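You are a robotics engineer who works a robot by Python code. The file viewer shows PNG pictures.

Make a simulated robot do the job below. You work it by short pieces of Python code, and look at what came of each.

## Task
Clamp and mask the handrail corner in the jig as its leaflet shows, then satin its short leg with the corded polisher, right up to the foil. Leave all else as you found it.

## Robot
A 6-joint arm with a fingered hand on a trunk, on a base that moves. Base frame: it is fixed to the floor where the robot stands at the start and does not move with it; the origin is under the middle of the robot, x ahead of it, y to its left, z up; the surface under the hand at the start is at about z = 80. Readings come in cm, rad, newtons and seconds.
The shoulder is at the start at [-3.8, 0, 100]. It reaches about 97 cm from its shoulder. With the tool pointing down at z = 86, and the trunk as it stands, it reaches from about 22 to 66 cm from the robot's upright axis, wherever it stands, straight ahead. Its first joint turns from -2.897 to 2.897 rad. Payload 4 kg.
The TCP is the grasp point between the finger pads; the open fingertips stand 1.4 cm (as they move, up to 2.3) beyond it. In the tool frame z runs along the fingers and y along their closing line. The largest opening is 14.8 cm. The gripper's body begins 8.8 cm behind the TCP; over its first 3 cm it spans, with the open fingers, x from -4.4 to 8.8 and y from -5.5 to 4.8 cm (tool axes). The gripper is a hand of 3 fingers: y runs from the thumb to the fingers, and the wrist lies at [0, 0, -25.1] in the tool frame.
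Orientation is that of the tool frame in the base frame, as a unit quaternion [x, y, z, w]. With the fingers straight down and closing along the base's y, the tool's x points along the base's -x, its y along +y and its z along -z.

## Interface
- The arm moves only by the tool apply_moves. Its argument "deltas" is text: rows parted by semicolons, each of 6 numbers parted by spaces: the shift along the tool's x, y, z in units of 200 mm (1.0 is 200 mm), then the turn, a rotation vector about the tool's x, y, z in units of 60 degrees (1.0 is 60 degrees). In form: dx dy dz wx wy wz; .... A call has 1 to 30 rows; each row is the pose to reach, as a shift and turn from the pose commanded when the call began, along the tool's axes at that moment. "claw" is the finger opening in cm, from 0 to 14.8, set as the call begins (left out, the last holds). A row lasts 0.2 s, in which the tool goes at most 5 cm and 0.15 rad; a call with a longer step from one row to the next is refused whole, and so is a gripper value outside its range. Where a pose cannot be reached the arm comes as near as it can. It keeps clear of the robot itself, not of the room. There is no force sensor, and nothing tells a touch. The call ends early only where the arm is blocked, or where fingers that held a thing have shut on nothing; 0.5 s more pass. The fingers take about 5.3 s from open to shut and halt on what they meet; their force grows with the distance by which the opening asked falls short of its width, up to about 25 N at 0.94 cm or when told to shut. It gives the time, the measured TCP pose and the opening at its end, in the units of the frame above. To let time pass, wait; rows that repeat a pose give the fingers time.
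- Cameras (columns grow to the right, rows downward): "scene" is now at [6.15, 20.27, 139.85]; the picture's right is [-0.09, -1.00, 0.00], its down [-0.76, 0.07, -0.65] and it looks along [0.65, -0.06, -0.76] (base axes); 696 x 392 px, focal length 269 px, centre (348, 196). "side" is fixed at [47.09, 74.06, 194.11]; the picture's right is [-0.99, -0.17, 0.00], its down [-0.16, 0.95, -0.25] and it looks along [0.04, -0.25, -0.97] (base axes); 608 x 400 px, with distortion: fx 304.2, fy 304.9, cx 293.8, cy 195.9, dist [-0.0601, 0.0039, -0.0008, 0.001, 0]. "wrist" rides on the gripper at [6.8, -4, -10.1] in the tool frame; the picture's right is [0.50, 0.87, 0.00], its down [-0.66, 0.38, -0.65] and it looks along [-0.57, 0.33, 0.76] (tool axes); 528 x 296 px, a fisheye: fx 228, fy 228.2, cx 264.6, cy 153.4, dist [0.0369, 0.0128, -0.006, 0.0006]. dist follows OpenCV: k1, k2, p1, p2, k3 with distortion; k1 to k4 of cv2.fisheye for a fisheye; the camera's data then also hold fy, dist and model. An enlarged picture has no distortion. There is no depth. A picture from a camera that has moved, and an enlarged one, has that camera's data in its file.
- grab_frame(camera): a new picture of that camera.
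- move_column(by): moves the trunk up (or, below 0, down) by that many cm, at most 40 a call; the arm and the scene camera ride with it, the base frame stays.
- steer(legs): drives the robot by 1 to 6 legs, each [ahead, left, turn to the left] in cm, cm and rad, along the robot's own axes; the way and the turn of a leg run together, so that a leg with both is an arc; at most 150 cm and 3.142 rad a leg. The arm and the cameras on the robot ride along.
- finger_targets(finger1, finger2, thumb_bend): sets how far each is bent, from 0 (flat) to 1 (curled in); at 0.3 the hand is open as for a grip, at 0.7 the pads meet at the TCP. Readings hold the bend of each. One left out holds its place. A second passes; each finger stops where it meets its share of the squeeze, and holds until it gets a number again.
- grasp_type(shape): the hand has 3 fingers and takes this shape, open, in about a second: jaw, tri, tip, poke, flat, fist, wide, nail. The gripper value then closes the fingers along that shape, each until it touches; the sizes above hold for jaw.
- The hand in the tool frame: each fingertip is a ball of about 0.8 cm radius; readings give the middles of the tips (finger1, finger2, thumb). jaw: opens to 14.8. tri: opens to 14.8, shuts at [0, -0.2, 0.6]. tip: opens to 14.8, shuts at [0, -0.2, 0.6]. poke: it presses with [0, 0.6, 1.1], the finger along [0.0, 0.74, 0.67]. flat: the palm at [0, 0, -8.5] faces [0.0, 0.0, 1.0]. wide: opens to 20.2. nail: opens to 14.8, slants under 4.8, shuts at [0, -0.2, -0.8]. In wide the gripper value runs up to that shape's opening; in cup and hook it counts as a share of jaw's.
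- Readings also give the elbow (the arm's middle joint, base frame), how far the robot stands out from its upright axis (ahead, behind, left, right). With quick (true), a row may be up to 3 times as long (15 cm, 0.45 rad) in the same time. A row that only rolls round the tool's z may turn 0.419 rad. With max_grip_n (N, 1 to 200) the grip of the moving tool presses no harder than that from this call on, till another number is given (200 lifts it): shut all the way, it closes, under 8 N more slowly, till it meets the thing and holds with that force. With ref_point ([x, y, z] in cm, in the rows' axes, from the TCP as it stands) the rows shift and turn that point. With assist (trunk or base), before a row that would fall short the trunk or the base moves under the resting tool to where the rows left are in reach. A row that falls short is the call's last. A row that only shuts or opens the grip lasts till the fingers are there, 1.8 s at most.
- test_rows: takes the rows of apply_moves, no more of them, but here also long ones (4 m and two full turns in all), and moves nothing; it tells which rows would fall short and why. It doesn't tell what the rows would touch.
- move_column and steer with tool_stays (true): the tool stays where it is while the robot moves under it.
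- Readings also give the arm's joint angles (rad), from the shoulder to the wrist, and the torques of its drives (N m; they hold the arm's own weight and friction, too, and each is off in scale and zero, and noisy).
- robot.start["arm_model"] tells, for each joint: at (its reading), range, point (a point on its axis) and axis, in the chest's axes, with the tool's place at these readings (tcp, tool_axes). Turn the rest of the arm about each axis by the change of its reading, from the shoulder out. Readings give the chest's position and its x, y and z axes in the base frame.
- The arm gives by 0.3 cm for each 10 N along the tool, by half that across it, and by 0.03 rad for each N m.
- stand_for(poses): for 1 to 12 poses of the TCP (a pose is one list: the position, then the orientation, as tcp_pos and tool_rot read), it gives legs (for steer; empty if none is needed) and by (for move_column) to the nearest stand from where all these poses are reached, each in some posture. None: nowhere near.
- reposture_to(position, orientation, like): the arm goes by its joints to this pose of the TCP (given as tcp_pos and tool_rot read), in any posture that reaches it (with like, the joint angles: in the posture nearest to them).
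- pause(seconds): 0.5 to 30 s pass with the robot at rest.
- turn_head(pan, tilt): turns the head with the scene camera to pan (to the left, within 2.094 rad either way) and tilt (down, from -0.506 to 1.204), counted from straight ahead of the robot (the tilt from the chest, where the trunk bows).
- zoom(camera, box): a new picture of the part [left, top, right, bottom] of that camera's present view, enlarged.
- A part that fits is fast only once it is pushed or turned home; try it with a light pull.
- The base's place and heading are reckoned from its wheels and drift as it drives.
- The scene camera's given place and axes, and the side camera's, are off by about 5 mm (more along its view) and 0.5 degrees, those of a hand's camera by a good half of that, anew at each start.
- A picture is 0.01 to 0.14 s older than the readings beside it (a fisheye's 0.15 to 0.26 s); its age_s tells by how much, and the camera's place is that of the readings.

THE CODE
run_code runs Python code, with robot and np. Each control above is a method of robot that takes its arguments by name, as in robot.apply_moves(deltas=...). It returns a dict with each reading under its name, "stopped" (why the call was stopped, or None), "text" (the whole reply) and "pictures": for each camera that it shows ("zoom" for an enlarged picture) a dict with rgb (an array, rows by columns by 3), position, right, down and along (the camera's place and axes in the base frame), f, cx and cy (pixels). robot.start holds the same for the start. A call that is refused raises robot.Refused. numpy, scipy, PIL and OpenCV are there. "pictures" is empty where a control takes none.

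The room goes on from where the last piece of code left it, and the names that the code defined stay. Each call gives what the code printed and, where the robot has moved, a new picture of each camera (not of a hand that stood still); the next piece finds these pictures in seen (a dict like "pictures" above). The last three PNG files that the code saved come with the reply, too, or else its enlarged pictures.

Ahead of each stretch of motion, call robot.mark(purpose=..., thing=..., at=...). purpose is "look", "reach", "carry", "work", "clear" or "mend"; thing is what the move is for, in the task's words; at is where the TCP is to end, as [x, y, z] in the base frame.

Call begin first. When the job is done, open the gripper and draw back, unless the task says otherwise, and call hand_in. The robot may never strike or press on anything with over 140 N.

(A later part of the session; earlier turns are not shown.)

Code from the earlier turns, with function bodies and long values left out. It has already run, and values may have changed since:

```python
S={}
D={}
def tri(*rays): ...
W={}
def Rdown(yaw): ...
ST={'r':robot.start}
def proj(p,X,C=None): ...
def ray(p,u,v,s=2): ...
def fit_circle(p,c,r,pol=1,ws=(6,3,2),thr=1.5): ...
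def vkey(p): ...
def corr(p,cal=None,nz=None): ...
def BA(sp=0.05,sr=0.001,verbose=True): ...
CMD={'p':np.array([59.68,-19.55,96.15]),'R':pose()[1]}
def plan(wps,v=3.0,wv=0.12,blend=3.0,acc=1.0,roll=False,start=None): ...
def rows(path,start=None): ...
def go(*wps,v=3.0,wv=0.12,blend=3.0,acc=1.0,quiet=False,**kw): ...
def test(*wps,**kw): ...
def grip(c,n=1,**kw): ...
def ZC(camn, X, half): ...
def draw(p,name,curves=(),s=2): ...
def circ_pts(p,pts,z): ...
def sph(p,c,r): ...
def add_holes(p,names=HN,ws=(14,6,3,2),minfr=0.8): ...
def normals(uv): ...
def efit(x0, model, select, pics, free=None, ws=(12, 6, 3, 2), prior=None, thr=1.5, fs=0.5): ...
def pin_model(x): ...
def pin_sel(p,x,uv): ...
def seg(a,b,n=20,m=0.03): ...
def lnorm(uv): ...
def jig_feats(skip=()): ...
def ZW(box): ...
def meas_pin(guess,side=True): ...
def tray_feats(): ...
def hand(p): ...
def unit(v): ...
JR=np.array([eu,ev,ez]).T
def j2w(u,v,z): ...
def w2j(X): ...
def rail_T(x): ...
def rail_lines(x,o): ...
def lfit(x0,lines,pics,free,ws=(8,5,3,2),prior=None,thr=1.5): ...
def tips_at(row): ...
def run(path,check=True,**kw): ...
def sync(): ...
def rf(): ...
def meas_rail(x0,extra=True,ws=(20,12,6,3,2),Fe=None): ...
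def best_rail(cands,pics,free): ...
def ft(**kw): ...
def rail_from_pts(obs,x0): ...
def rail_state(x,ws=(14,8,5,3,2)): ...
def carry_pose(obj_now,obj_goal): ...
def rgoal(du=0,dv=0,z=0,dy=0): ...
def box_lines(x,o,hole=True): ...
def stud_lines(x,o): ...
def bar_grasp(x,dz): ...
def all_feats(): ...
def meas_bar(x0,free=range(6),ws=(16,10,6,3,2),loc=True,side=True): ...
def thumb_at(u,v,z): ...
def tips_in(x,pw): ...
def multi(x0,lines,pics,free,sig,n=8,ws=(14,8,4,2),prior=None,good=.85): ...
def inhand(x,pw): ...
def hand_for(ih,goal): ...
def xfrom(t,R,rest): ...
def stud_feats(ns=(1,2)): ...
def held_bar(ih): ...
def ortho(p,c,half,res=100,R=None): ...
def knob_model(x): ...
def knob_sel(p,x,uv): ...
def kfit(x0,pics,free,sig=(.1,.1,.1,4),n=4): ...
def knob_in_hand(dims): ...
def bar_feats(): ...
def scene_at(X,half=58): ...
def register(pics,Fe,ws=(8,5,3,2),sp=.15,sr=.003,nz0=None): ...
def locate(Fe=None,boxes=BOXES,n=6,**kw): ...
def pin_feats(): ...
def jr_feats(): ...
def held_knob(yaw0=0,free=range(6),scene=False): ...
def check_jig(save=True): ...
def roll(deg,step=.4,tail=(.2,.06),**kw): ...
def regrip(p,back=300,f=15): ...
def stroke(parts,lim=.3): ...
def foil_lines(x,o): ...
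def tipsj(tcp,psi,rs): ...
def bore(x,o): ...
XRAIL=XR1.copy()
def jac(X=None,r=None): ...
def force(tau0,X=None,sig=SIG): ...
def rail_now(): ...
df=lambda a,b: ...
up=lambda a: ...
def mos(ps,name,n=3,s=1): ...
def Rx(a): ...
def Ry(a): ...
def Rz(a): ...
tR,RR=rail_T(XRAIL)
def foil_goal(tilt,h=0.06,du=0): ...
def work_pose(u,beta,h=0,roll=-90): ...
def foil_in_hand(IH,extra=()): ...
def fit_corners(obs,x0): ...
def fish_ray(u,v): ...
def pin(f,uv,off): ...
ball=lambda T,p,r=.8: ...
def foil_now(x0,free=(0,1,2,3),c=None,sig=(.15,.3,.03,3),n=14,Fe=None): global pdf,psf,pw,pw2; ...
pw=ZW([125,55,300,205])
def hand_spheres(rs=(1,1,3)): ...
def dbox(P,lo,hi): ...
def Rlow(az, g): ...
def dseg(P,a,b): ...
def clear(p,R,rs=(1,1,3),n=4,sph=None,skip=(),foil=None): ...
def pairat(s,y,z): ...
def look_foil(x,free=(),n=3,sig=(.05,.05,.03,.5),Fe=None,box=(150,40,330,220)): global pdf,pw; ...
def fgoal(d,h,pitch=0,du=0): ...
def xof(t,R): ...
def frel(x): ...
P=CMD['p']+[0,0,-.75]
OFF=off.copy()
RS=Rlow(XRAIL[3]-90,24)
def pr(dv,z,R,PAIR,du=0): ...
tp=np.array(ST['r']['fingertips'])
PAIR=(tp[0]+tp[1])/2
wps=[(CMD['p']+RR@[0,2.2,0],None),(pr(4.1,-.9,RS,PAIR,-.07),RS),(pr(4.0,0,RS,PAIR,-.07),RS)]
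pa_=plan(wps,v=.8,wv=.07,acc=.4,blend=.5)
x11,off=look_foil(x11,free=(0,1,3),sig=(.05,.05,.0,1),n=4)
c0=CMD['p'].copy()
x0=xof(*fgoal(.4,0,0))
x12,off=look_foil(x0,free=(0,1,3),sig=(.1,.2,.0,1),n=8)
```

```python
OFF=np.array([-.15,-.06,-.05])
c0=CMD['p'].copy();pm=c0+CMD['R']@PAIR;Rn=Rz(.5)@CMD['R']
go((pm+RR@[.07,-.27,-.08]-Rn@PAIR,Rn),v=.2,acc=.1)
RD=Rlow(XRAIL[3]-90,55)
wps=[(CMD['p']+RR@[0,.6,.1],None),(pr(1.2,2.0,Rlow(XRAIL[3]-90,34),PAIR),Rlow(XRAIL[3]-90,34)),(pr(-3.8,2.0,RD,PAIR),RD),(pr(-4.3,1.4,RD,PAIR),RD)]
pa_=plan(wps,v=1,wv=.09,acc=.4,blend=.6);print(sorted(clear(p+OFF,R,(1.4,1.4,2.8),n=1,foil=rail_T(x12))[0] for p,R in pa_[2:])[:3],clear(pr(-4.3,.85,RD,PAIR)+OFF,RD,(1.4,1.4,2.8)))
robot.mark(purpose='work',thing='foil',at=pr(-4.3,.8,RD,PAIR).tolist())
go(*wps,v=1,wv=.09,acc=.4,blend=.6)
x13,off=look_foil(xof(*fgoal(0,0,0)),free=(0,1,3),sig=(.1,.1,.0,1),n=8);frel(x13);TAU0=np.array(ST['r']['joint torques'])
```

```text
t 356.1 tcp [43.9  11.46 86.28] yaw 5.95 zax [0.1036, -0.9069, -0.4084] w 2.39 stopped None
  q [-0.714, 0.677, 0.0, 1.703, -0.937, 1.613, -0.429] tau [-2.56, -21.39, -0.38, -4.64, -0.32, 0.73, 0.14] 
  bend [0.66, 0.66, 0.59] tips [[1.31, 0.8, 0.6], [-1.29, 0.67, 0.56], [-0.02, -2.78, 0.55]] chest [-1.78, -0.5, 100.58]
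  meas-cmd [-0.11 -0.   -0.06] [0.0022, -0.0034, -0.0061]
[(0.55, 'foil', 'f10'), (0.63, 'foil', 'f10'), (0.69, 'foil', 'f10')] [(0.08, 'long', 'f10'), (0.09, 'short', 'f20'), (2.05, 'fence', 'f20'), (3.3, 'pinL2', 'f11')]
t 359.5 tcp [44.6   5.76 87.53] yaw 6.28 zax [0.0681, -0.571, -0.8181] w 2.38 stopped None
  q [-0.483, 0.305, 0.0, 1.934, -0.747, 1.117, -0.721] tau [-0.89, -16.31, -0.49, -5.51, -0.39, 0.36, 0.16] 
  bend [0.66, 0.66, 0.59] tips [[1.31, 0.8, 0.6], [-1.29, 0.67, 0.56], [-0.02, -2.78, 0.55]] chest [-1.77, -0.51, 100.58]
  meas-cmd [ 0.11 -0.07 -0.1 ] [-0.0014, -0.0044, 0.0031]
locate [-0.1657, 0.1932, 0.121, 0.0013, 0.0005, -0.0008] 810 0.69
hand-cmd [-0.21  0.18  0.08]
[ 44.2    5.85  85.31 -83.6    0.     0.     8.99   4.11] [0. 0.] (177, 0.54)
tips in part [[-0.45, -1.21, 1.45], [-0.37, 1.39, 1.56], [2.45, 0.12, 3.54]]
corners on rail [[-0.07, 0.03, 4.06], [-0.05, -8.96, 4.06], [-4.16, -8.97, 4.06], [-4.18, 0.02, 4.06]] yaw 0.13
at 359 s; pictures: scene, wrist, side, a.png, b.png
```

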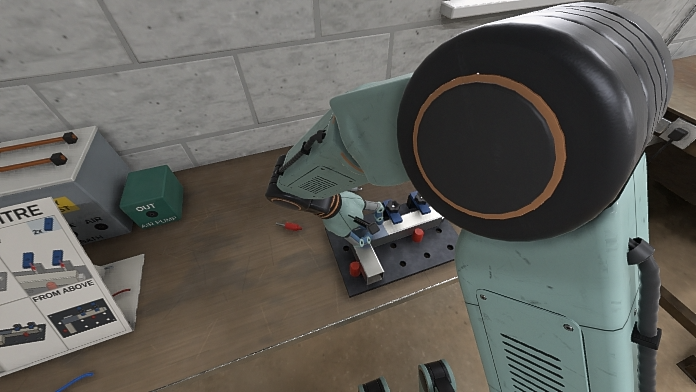

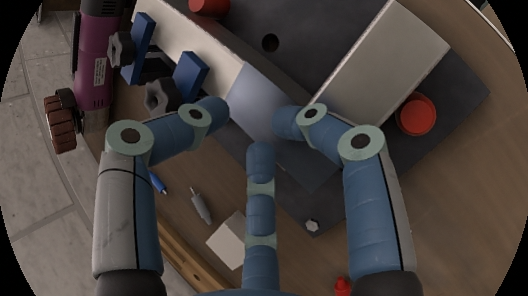

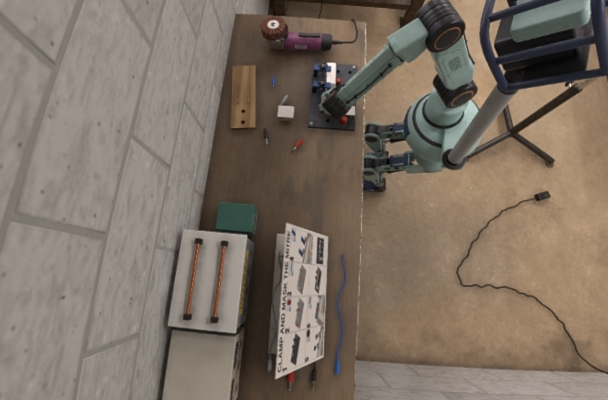

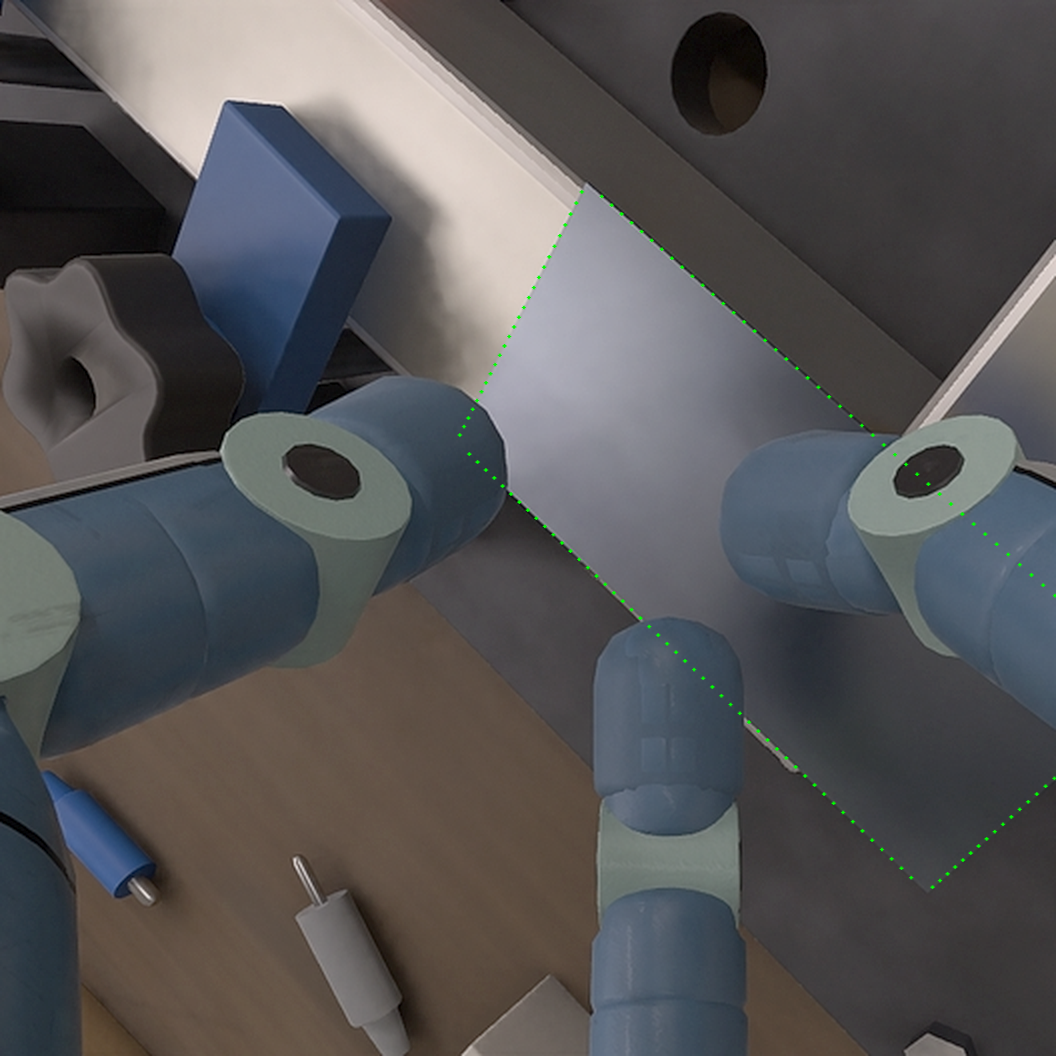

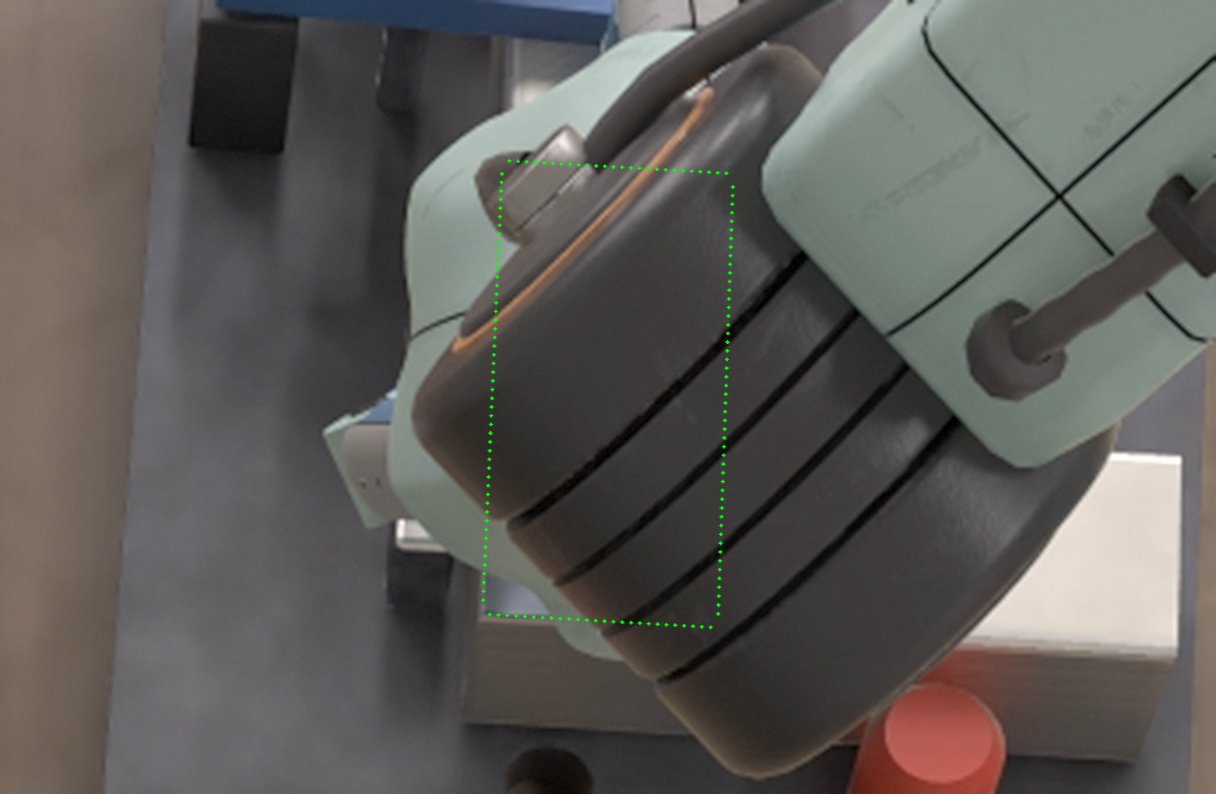

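```python
c0=CMD['p'].copy()
go((c0+[0,0,-.6],None),(c0+RR@[.1,0,-1.45],None),v=.25,acc=.2,blend=.2)
print('F',JR.T@force(TAU0,tR+RR@[-2,-4.2,4],np.array([1.2,.8,99,.6,.12,.12,9])))
def look_w(x,free=(0,1,3),n=6,sig=(.08,.08,0,1)):
    global pw
    pics=locate(jr_feats());off=hand(pics[0])[0]-CMD['p'];print('hand-cmd',off)
    pw=ZC('wrist',x[:3],90);x,q=multi(x,foil_lines,[pw],list(free),list(sig),n=n);print(q);frel(x);tips_in(x,pw);draw(pw,'a.png',foil_lines(x,None));return x
x14=look_w(x13)
```

```text
t 361.3 tcp [44.52  5.98 86.86] yaw 6.24 zax [0.07, -0.5725, -0.8169] w 1.93 stopped None
  q [-0.483, 0.326, 0.0, 1.936, -0.756, 1.101, -0.703] tau [0.52, -8.93, -0.61, -3.32, 0.59, -1.46, 0.11] 
  bend [0.68, 0.68, 0.59] tips [[1.15, 0.36, 0.45], [-1.33, 0.54, 0.43], [-0.02, -2.78, 0.55]] chest [-1.9, -0.56, 100.64]
  meas-cmd [-0.07  0.14  0.68] [-0.0032, -0.0065, 0.0037]
F [  1.53  -1.22 -16.68]
locate [-0.0648, 0.2099, -0.0434, 0.0014, 0.0018, 0.0001] 741 0.73
hand-cmd [-0.21  0.11  0.49]
(88, 0.89)
corners on rail [[-0.07, 0.03, 4.06], [-0.05, -8.96, 4.06], [-4.16, -8.97, 4.06], [-4.18, 0.02, 4.06]] yaw 0.13
tips in part [[-0.11, -0.97, 0.78], [-0.27, 1.51, 0.7], [2.52, 0.19, 2.51]]
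at 361 s; pictures: scene, wrist, side, a.png
```

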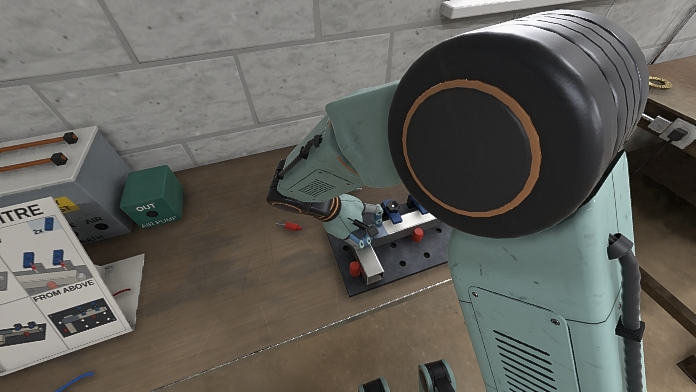

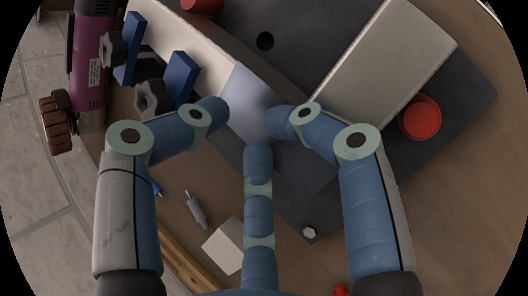

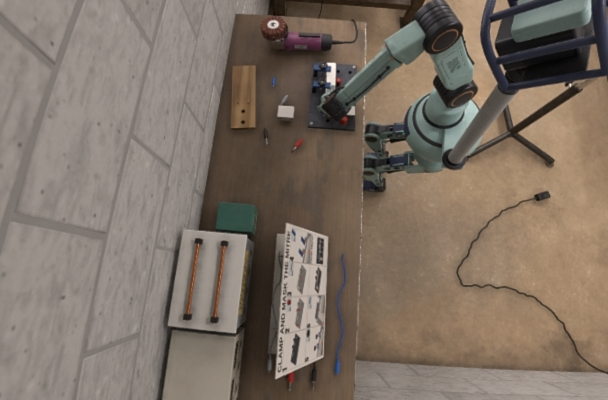

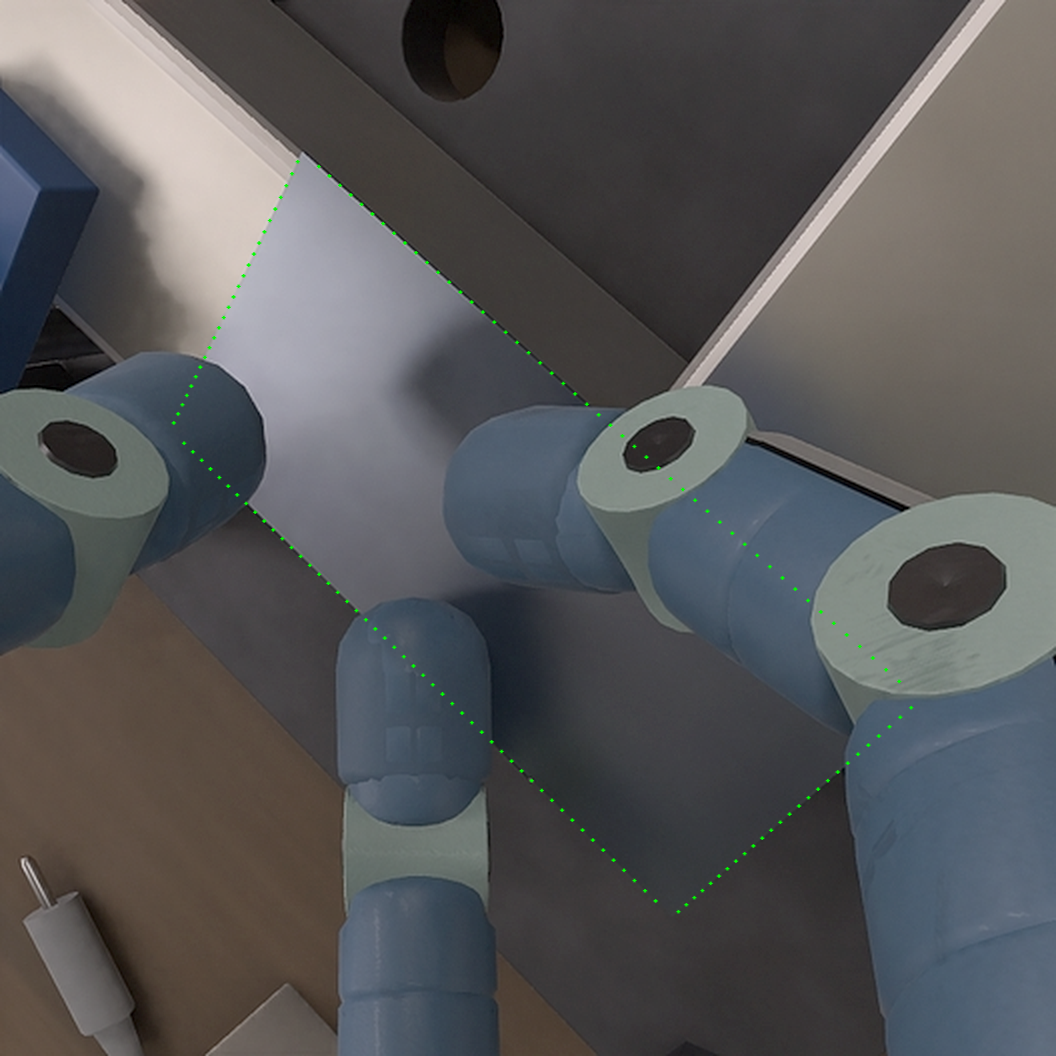

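```python
go((c0+RR@[.12,0,-.88],None),(c0+RR@[.6,0,-.88],None),v=.15,acc=.1,blend=.1)
print('F',JR.T@force(TAU0,tR+RR@[-2,-4.2,4],np.array([1.2,.8,99,.6,.12,.12,9])))
x15=look_w(x13)
```

```text
t 363.6 tcp [45.08  5.92 87.05] yaw 6.28 zax [0.0681, -0.571, -0.8181] w 2.25 stopped None
  q [-0.478, 0.332, 0.0, 1.918, -0.752, 1.108, -0.717] tau [-1.59, -15.72, -0.57, -5.07, -0.06, -0.16, 0.13] 
  bend [0.67, 0.67, 0.59] tips [[1.38, 0.58, 0.45], [-1.32, 0.42, 0.6], [-0.02, -2.78, 0.55]] chest [-1.67, -0.52, 100.61]
  meas-cmd [-0.01  0.02  0.3 ] [-0.0014, -0.0044, 0.0031]
F [ 0.16  1.38 -2.27]
locate [-0.0675, 0.1099, -0.1643, 0.0012, 0.0012, -0.0013] 765 0.73
hand-cmd [-0.14  0.04  0.04]
(96, 0.92)
corners on rail [[-0.06, 0.03, 4.06], [-0.05, -8.96, 4.06], [-4.16, -8.97, 4.06], [-4.17, 0.02, 4.06]] yaw 0.08
tips in part [[-0.21, -0.64, 0.78], [0.01, 2.06, 0.75], [2.6, 0.76, 2.63]]
at 364 s; pictures: scene, wrist, side, a.png
```

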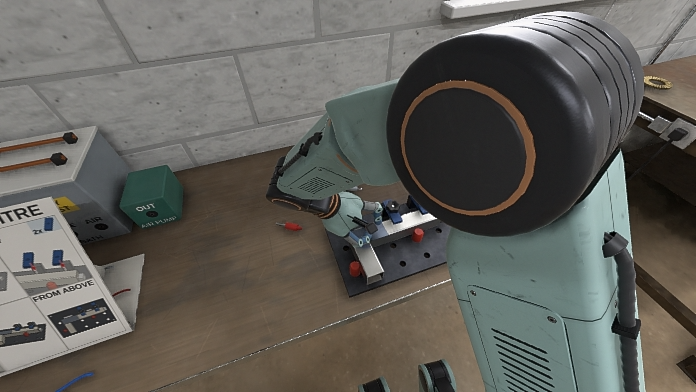

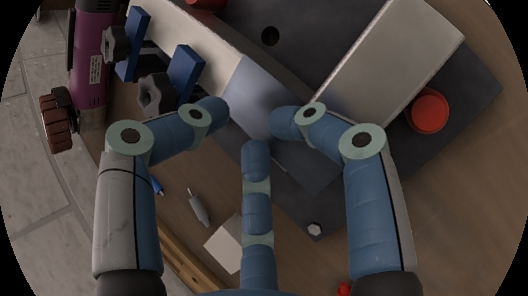

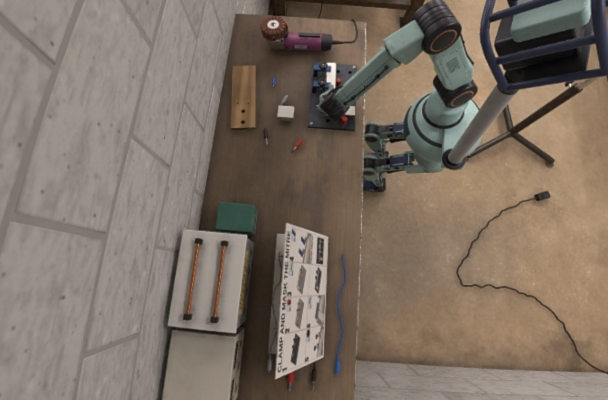

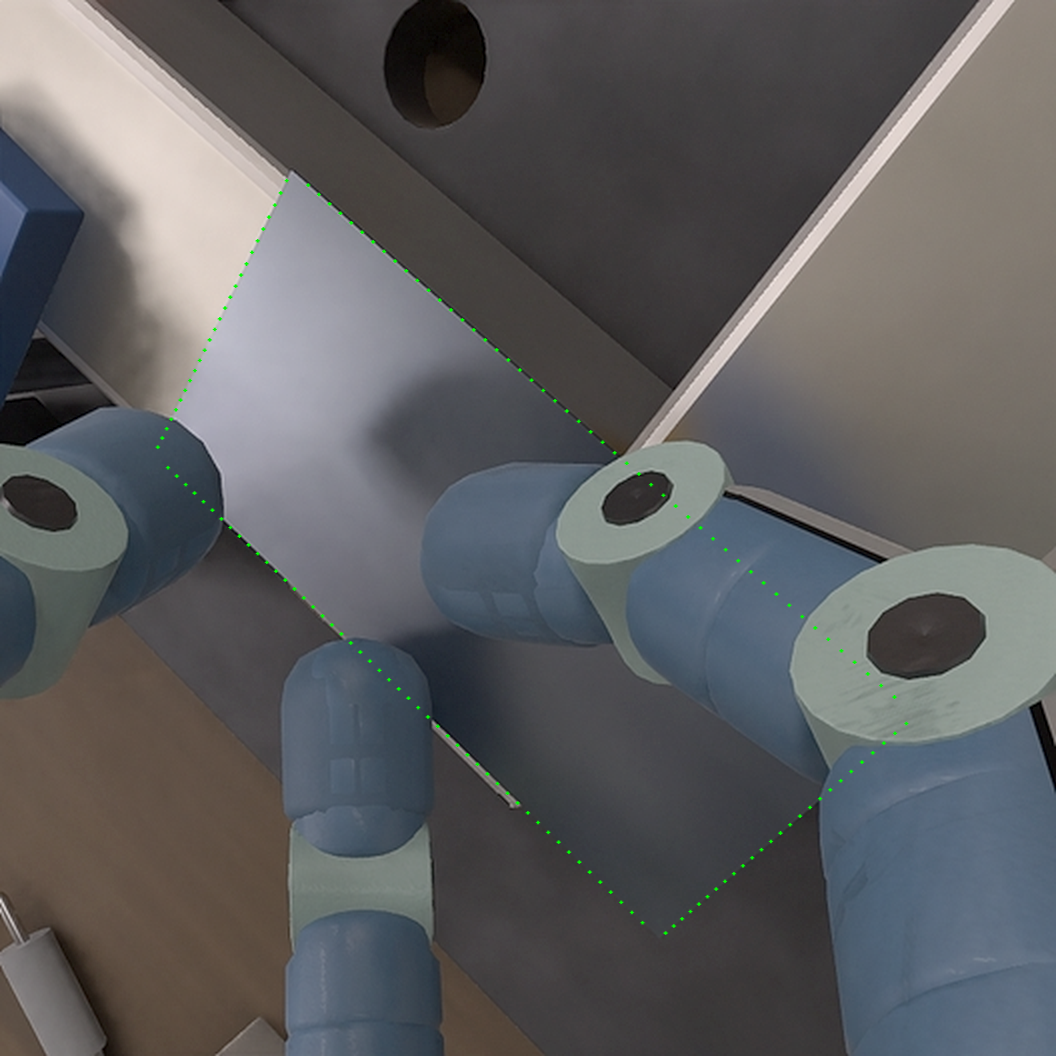

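```python
XFOIL=x15.copy();RV=Rdown(XRAIL[3]);TH=np.array([0,-6.8,.6]);OFF=np.array([-.2,.1,0])
def thumb_at(x,y,z): return tR+RR@[x,y,4.05+z]-RV@TH-OFF
robot.mark(purpose='work',thing='foil',at=thumb_at(-5,-5.8,0).tolist())
go((CMD['p']+[0,0,2.0],None),v=1,acc=.5)
print(clear(thumb_at(-5.4,-5.8,0)+OFF,RV,(6.8,6.8,6.8)))
go((thumb_at(-5.5,-6,3.5),RV),(thumb_at(-5.5,-5.8,2.2),RV),v=.7,wv=.06,acc=.4,blend=1,claw=12,max_grip_n=25)
print(ST['r']['shape'])
pics=locate(jr_feats());print('hand-cmd',hand(pics[0])[0]-CMD['p']);tips_in(XRAIL,pics[0])
```

```text
t 364.7 tcp [45.17  5.88 88.96] yaw 6.32 zax [0.0662, -0.5712, -0.8182] w 2.48 stopped None
  q [-0.48, 0.297, 0.0, 1.906, -0.737, 1.143, -0.75] tau [-1.23, -16.01, -0.34, -6.1, -0.3, 0.49, 0.07] 
  bend [0.66, 0.66, 0.59] tips [[1.43, 0.9, 0.49], [-1.27, 0.77, 0.6], [-0.02, -2.78, 0.55]] chest [-1.65, -0.51, 100.61]
  meas-cmd [ 0.08 -0.02  0.21] [-0.0015, -0.0025, 0.0025]
[(0.47, 'long', 'th0'), (0.82, 'short', 'th0'), (2.02, 'pinL2', 'f10'), (3.25, 'plate', 'f10')]
t 367.8 tcp [40.45 10.76 87.98] yaw 6.19 zax [0.0002, -0.004, -1.0] w 11.82 stopped None
  q [-0.305, 0.087, 0.0, 2.086, -0.089, 0.782, -1.316] tau [0.2, -13.78, -0.51, -5.81, 0.07, -0.01, 0.07] 
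  bend [0.38, 0.38, 0.39] tips [[5.87, 3.39, 0.62], [-5.94, 3.42, 0.62], [-0.05, -6.79, 0.61]] chest [-1.64, -0.51, 100.61]
  meas-cmd [ 0.01 -0.06 -0.12] [-0.004, -0.0002, -0.0014]
jaw
locate [-0.0477, 0.1653, 0.2482, -0.0005, 0.0011, -0.0005] 678 0.77
hand-cmd [-0.2   0.11  0.06]
tips in part [[-11.37, 4.4, 6.29], [0.44, 4.44, 6.27], [-5.45, -5.78, 6.32]]
at 368 s; pictures: scene, wrist, side, 1330_zoom.png, 1331_zoom.png, 1332_zoom.png
```

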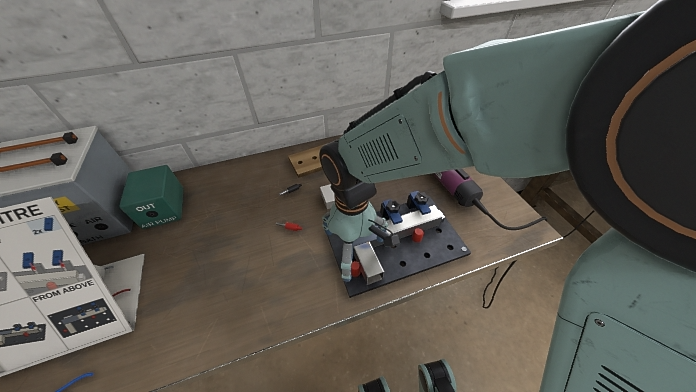

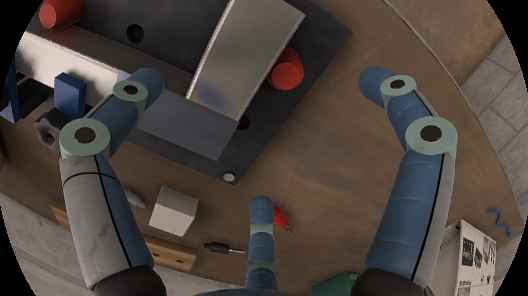

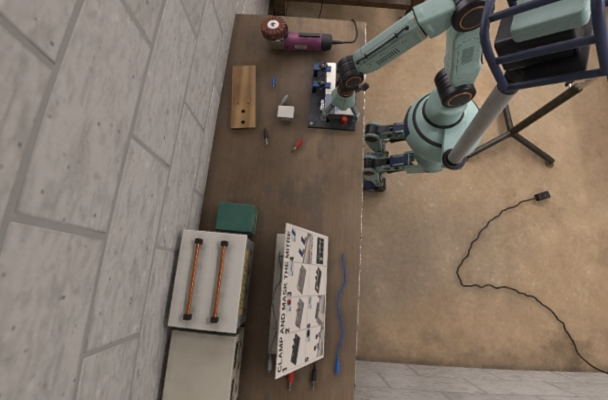

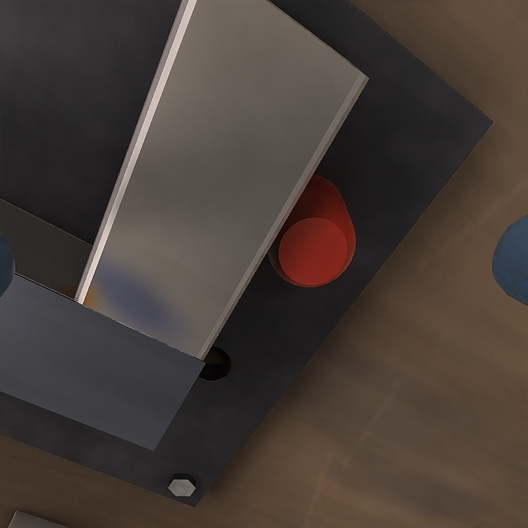

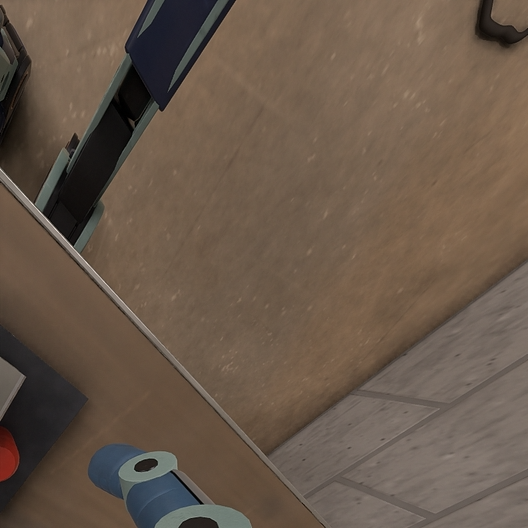

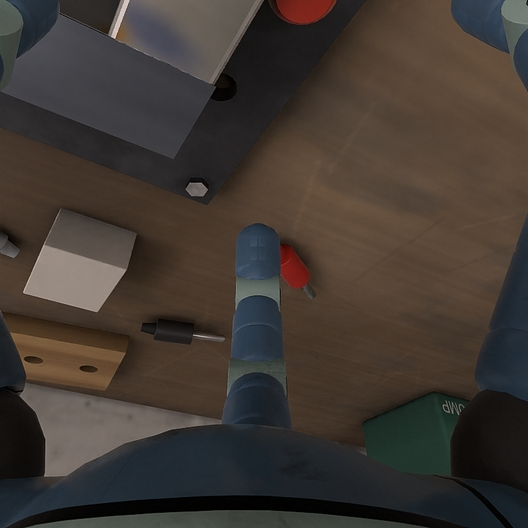

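```python
W['pre_sat']=pics[0]
c0=CMD['p'].copy();TAU0=np.array(ST['r']['joint torques'])
go((c0+RR@[0,0,-2.2],None),(c0+RR@[.78,0,-2.2],None),v=.4,acc=.3,blend=.2)
print('F',JR.T@force(TAU0,tR+RR@[-4.2,-5.8,4],np.array([1.2,1.2,99,.8,.12,.12,.1])))
x16=look_w(XFOIL)
```

```text
t 369.9 tcp [41.2  10.84 85.99] yaw 6.07 zax [0.0002, -0.004, -1.0] w 11.82 stopped None
  q [-0.298, 0.143, 0.0, 2.082, -0.093, 0.733, -1.316] tau [-0.28, -13.99, -0.47, -6.63, -0.09, -0.26, 0.04] 
  bend [0.38, 0.38, 0.39] tips [[5.87, 3.39, 0.62], [-5.94, 3.42, 0.62], [-0.05, -6.79, 0.61]] chest [-1.66, -0.51, 100.61]
  meas-cmd [-0.02 -0.07  0.09] [-0.004, -0.0002, -0.0034]
F [ 1.05 -0.04  0.88]
locate [-0.2212, 0.1361, -0.0177, 0.0011, 0.0009, 0.0018] 562 0.82
hand-cmd [-0.34  0.06 -0.07]
(122, 0.91)
corners on rail [[-0.09, 0.04, 4.06], [-0.06, -8.95, 4.06], [-4.17, -8.96, 4.06], [-4.2, 0.03, 4.06]] yaw 0.21
tips in part [[-8.85, -8.58, -0.1], [-8.84, 3.23, -0.13], [1.35, -2.69, -0.07]]
at 370 s; pictures: scene, wrist, side, a.png
```

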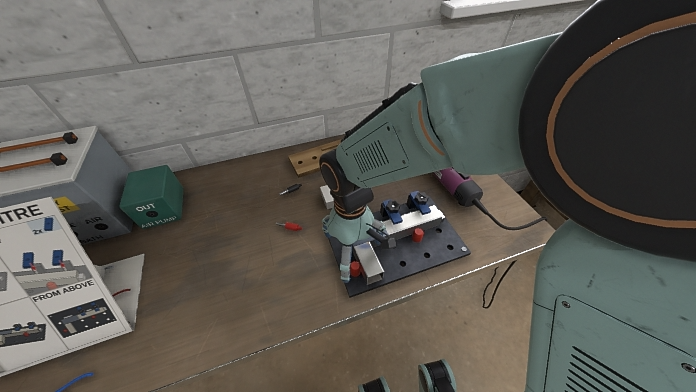

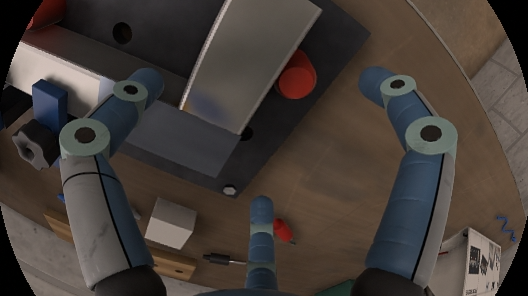

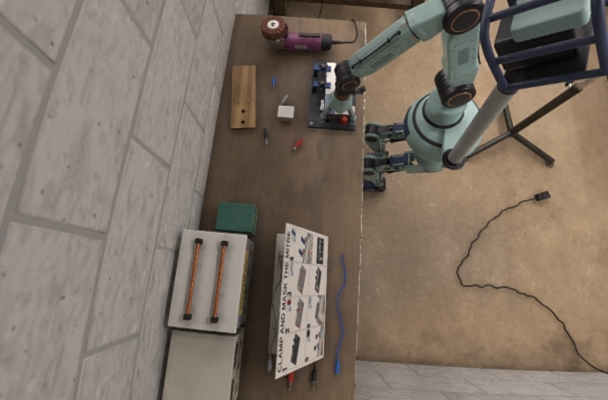

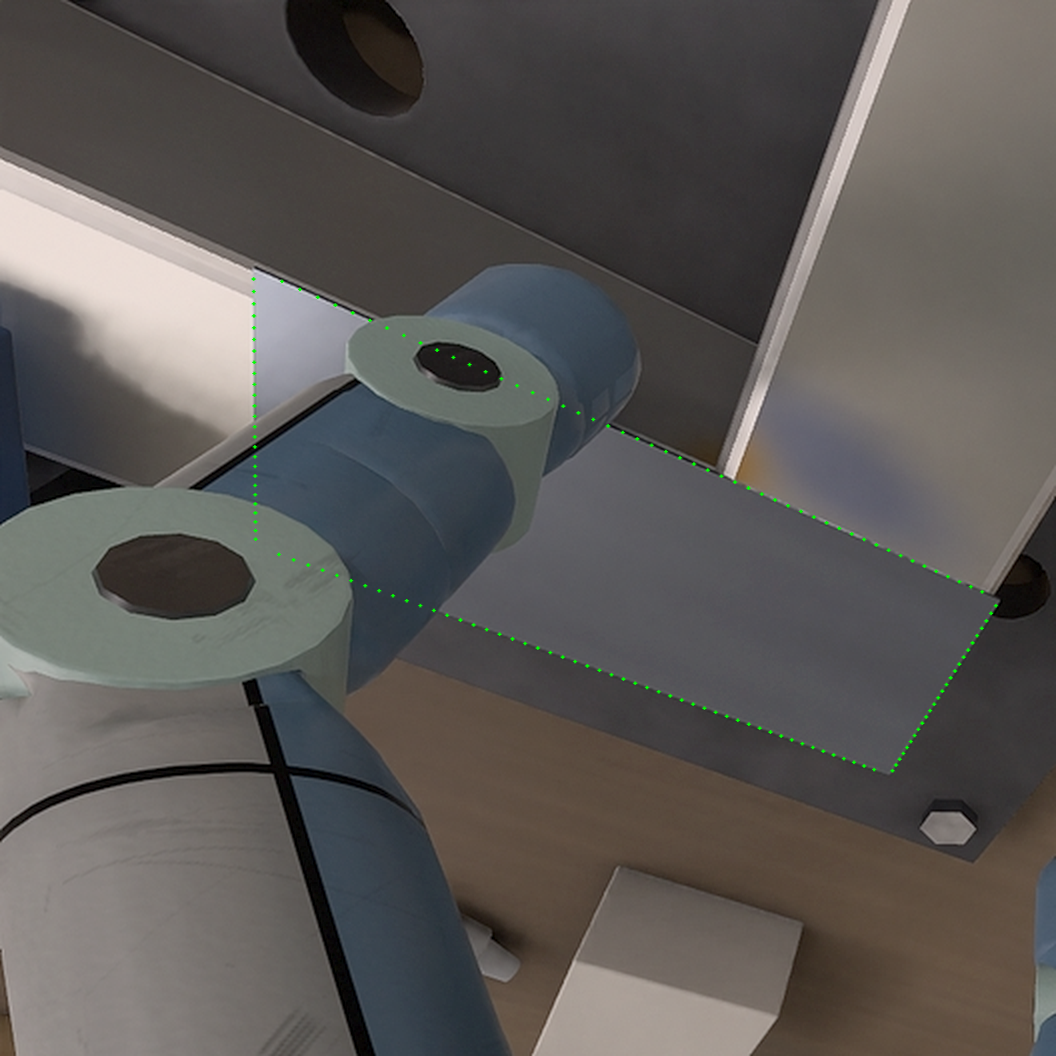

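```python
draw(S['pol2'],'a.png');draw(D['pol2'],'b.png');draw(W['pol1'],'c.png')
print('C' in S['pol2'],S['pol2']['position'])
```

```text
True [ 10.88  18.53 139.92]
at 370 s; pictures: a.png, b.png, c.png
```

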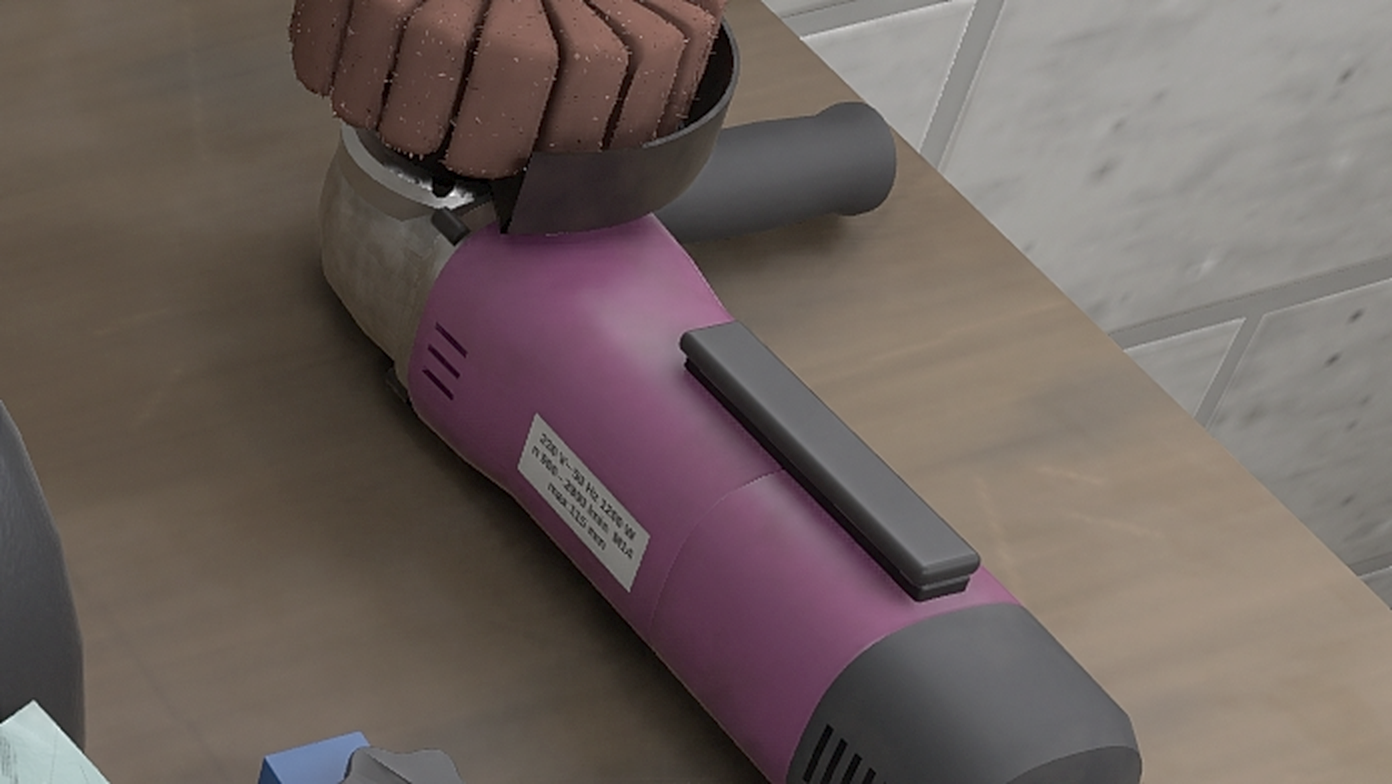

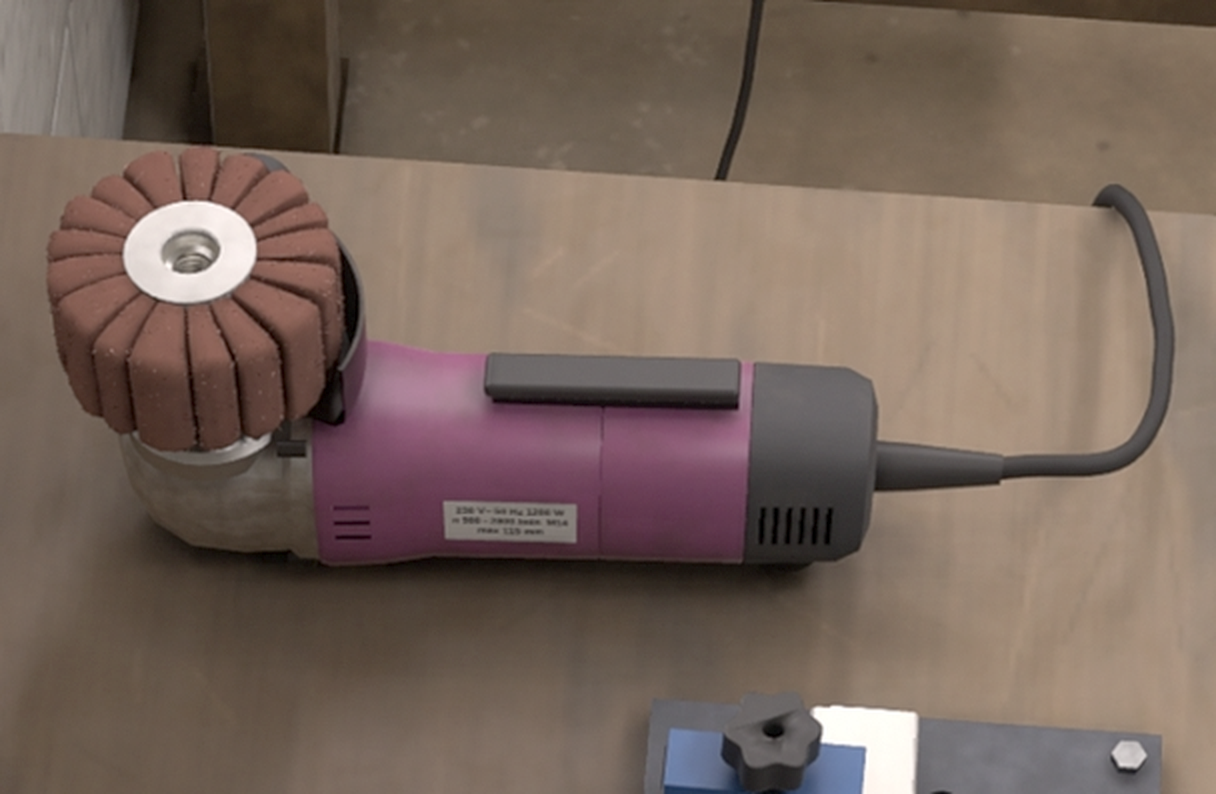

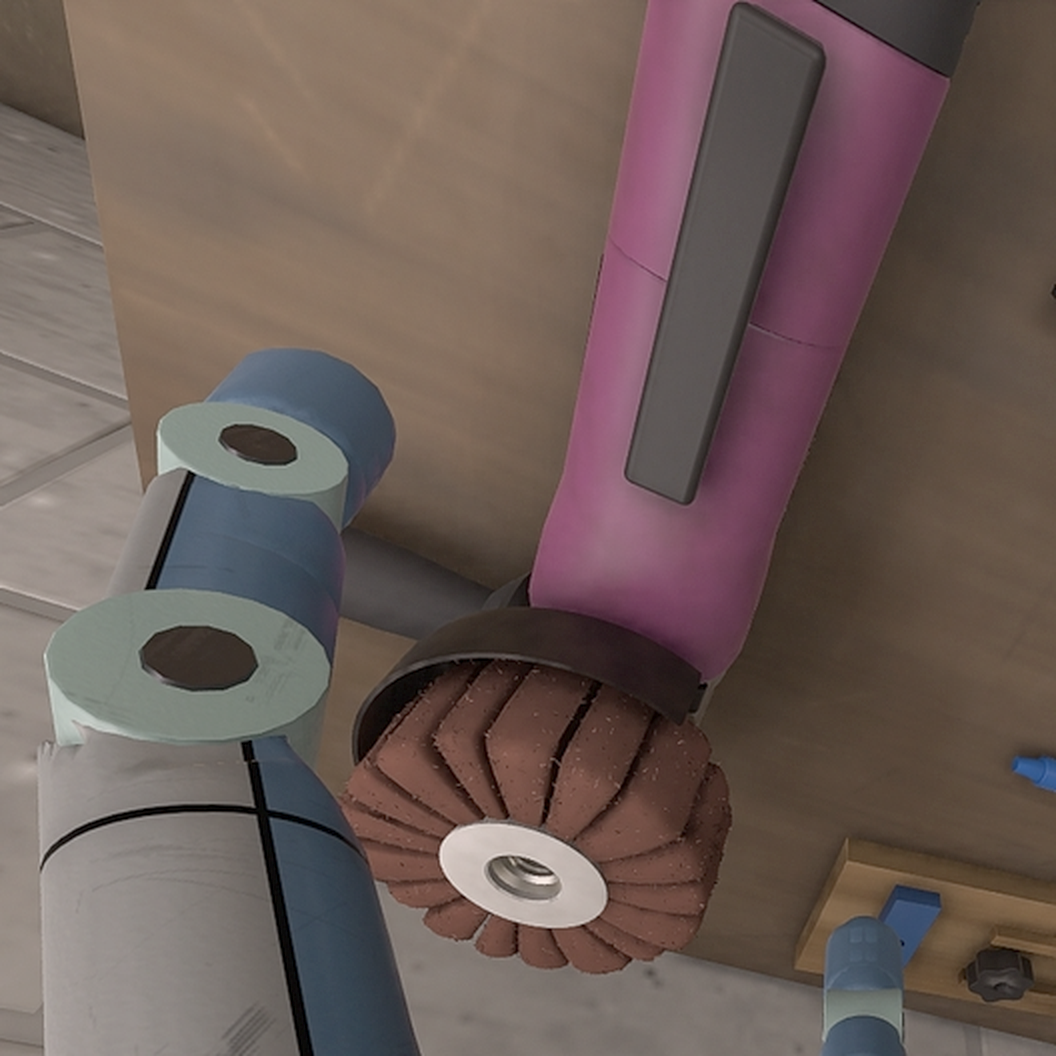

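```python
s_,d_,w_=S['pol2'],D['pol2'],W['pol1']
obs={'pFL':((682,333),(485,380),(690,503)),'pFR':((738,321),(491,354),(626,477)),'pRL':((922,573),(739,386),(822,52)),'pRR':((980,557),(740,359),(735,3)),
'lTF':((537,415),(444,501),None),'lBF':((518,467),(446,539),None),'lTR':((648,537),(577,504),None),'lBR':((631,591),(577,543),None),'hub':(None,(190,252),(524,875)),'gLo':((505,233),(340,424),None),'gHi':((534,152),(343,372),(687,724))}
PP_={}
for k,uv in obs.items():
    X,e=tri(*[ray(p,*a) for p,a in zip((s_,d_,w_),uv) if a]);PP_[k]=X;print(k,X,e, tri(ray(d_,*uv[1]),ray(w_,*uv[2]))[0] if uv[2] else '')
draw(W['polF'],'a.png');draw(W['polG'],'b.png');draw(W['polE'],'c.png')
```

```text
pFL [ 62.28 -23.13  87.87] [0.04 0.13 0.09] [ 62.27 -23.13  87.92]
pFR [ 62.41 -24.68  87.69] [0.05 0.07 0.02] [ 62.42 -24.68  87.62]
pRL [ 53.05 -24.13  88.3 ] [0.07 0.07 0.02] [ 53.06 -24.12  88.42]
pRR [ 53.25 -25.69  88.09] [0.05 0.06 0.02] [ 53.24 -25.72  87.98]
lTF [ 63.42 -20.55  84.69] [0.05 0.05] 
lBF [ 63.31 -20.35  83.02] [0.08 0.08] 
lTR [ 58.42 -20.97  85.04] [0.03 0.03] 
lBR [ 58.34 -20.91  83.21] [0.1 0.1] 
hub [ 73.2  -23.16  91.89] [0. 0.] [ 73.2  -23.16  91.89]
gLo [ 67.42 -20.97  87.29] [0.05 0.05] 
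gHi [ 67.18 -20.9   89.98] [0.14 0.1  0.05] [ 67.22 -20.85  89.89]
at 370 s; pictures: a.png, b.png, c.png
```

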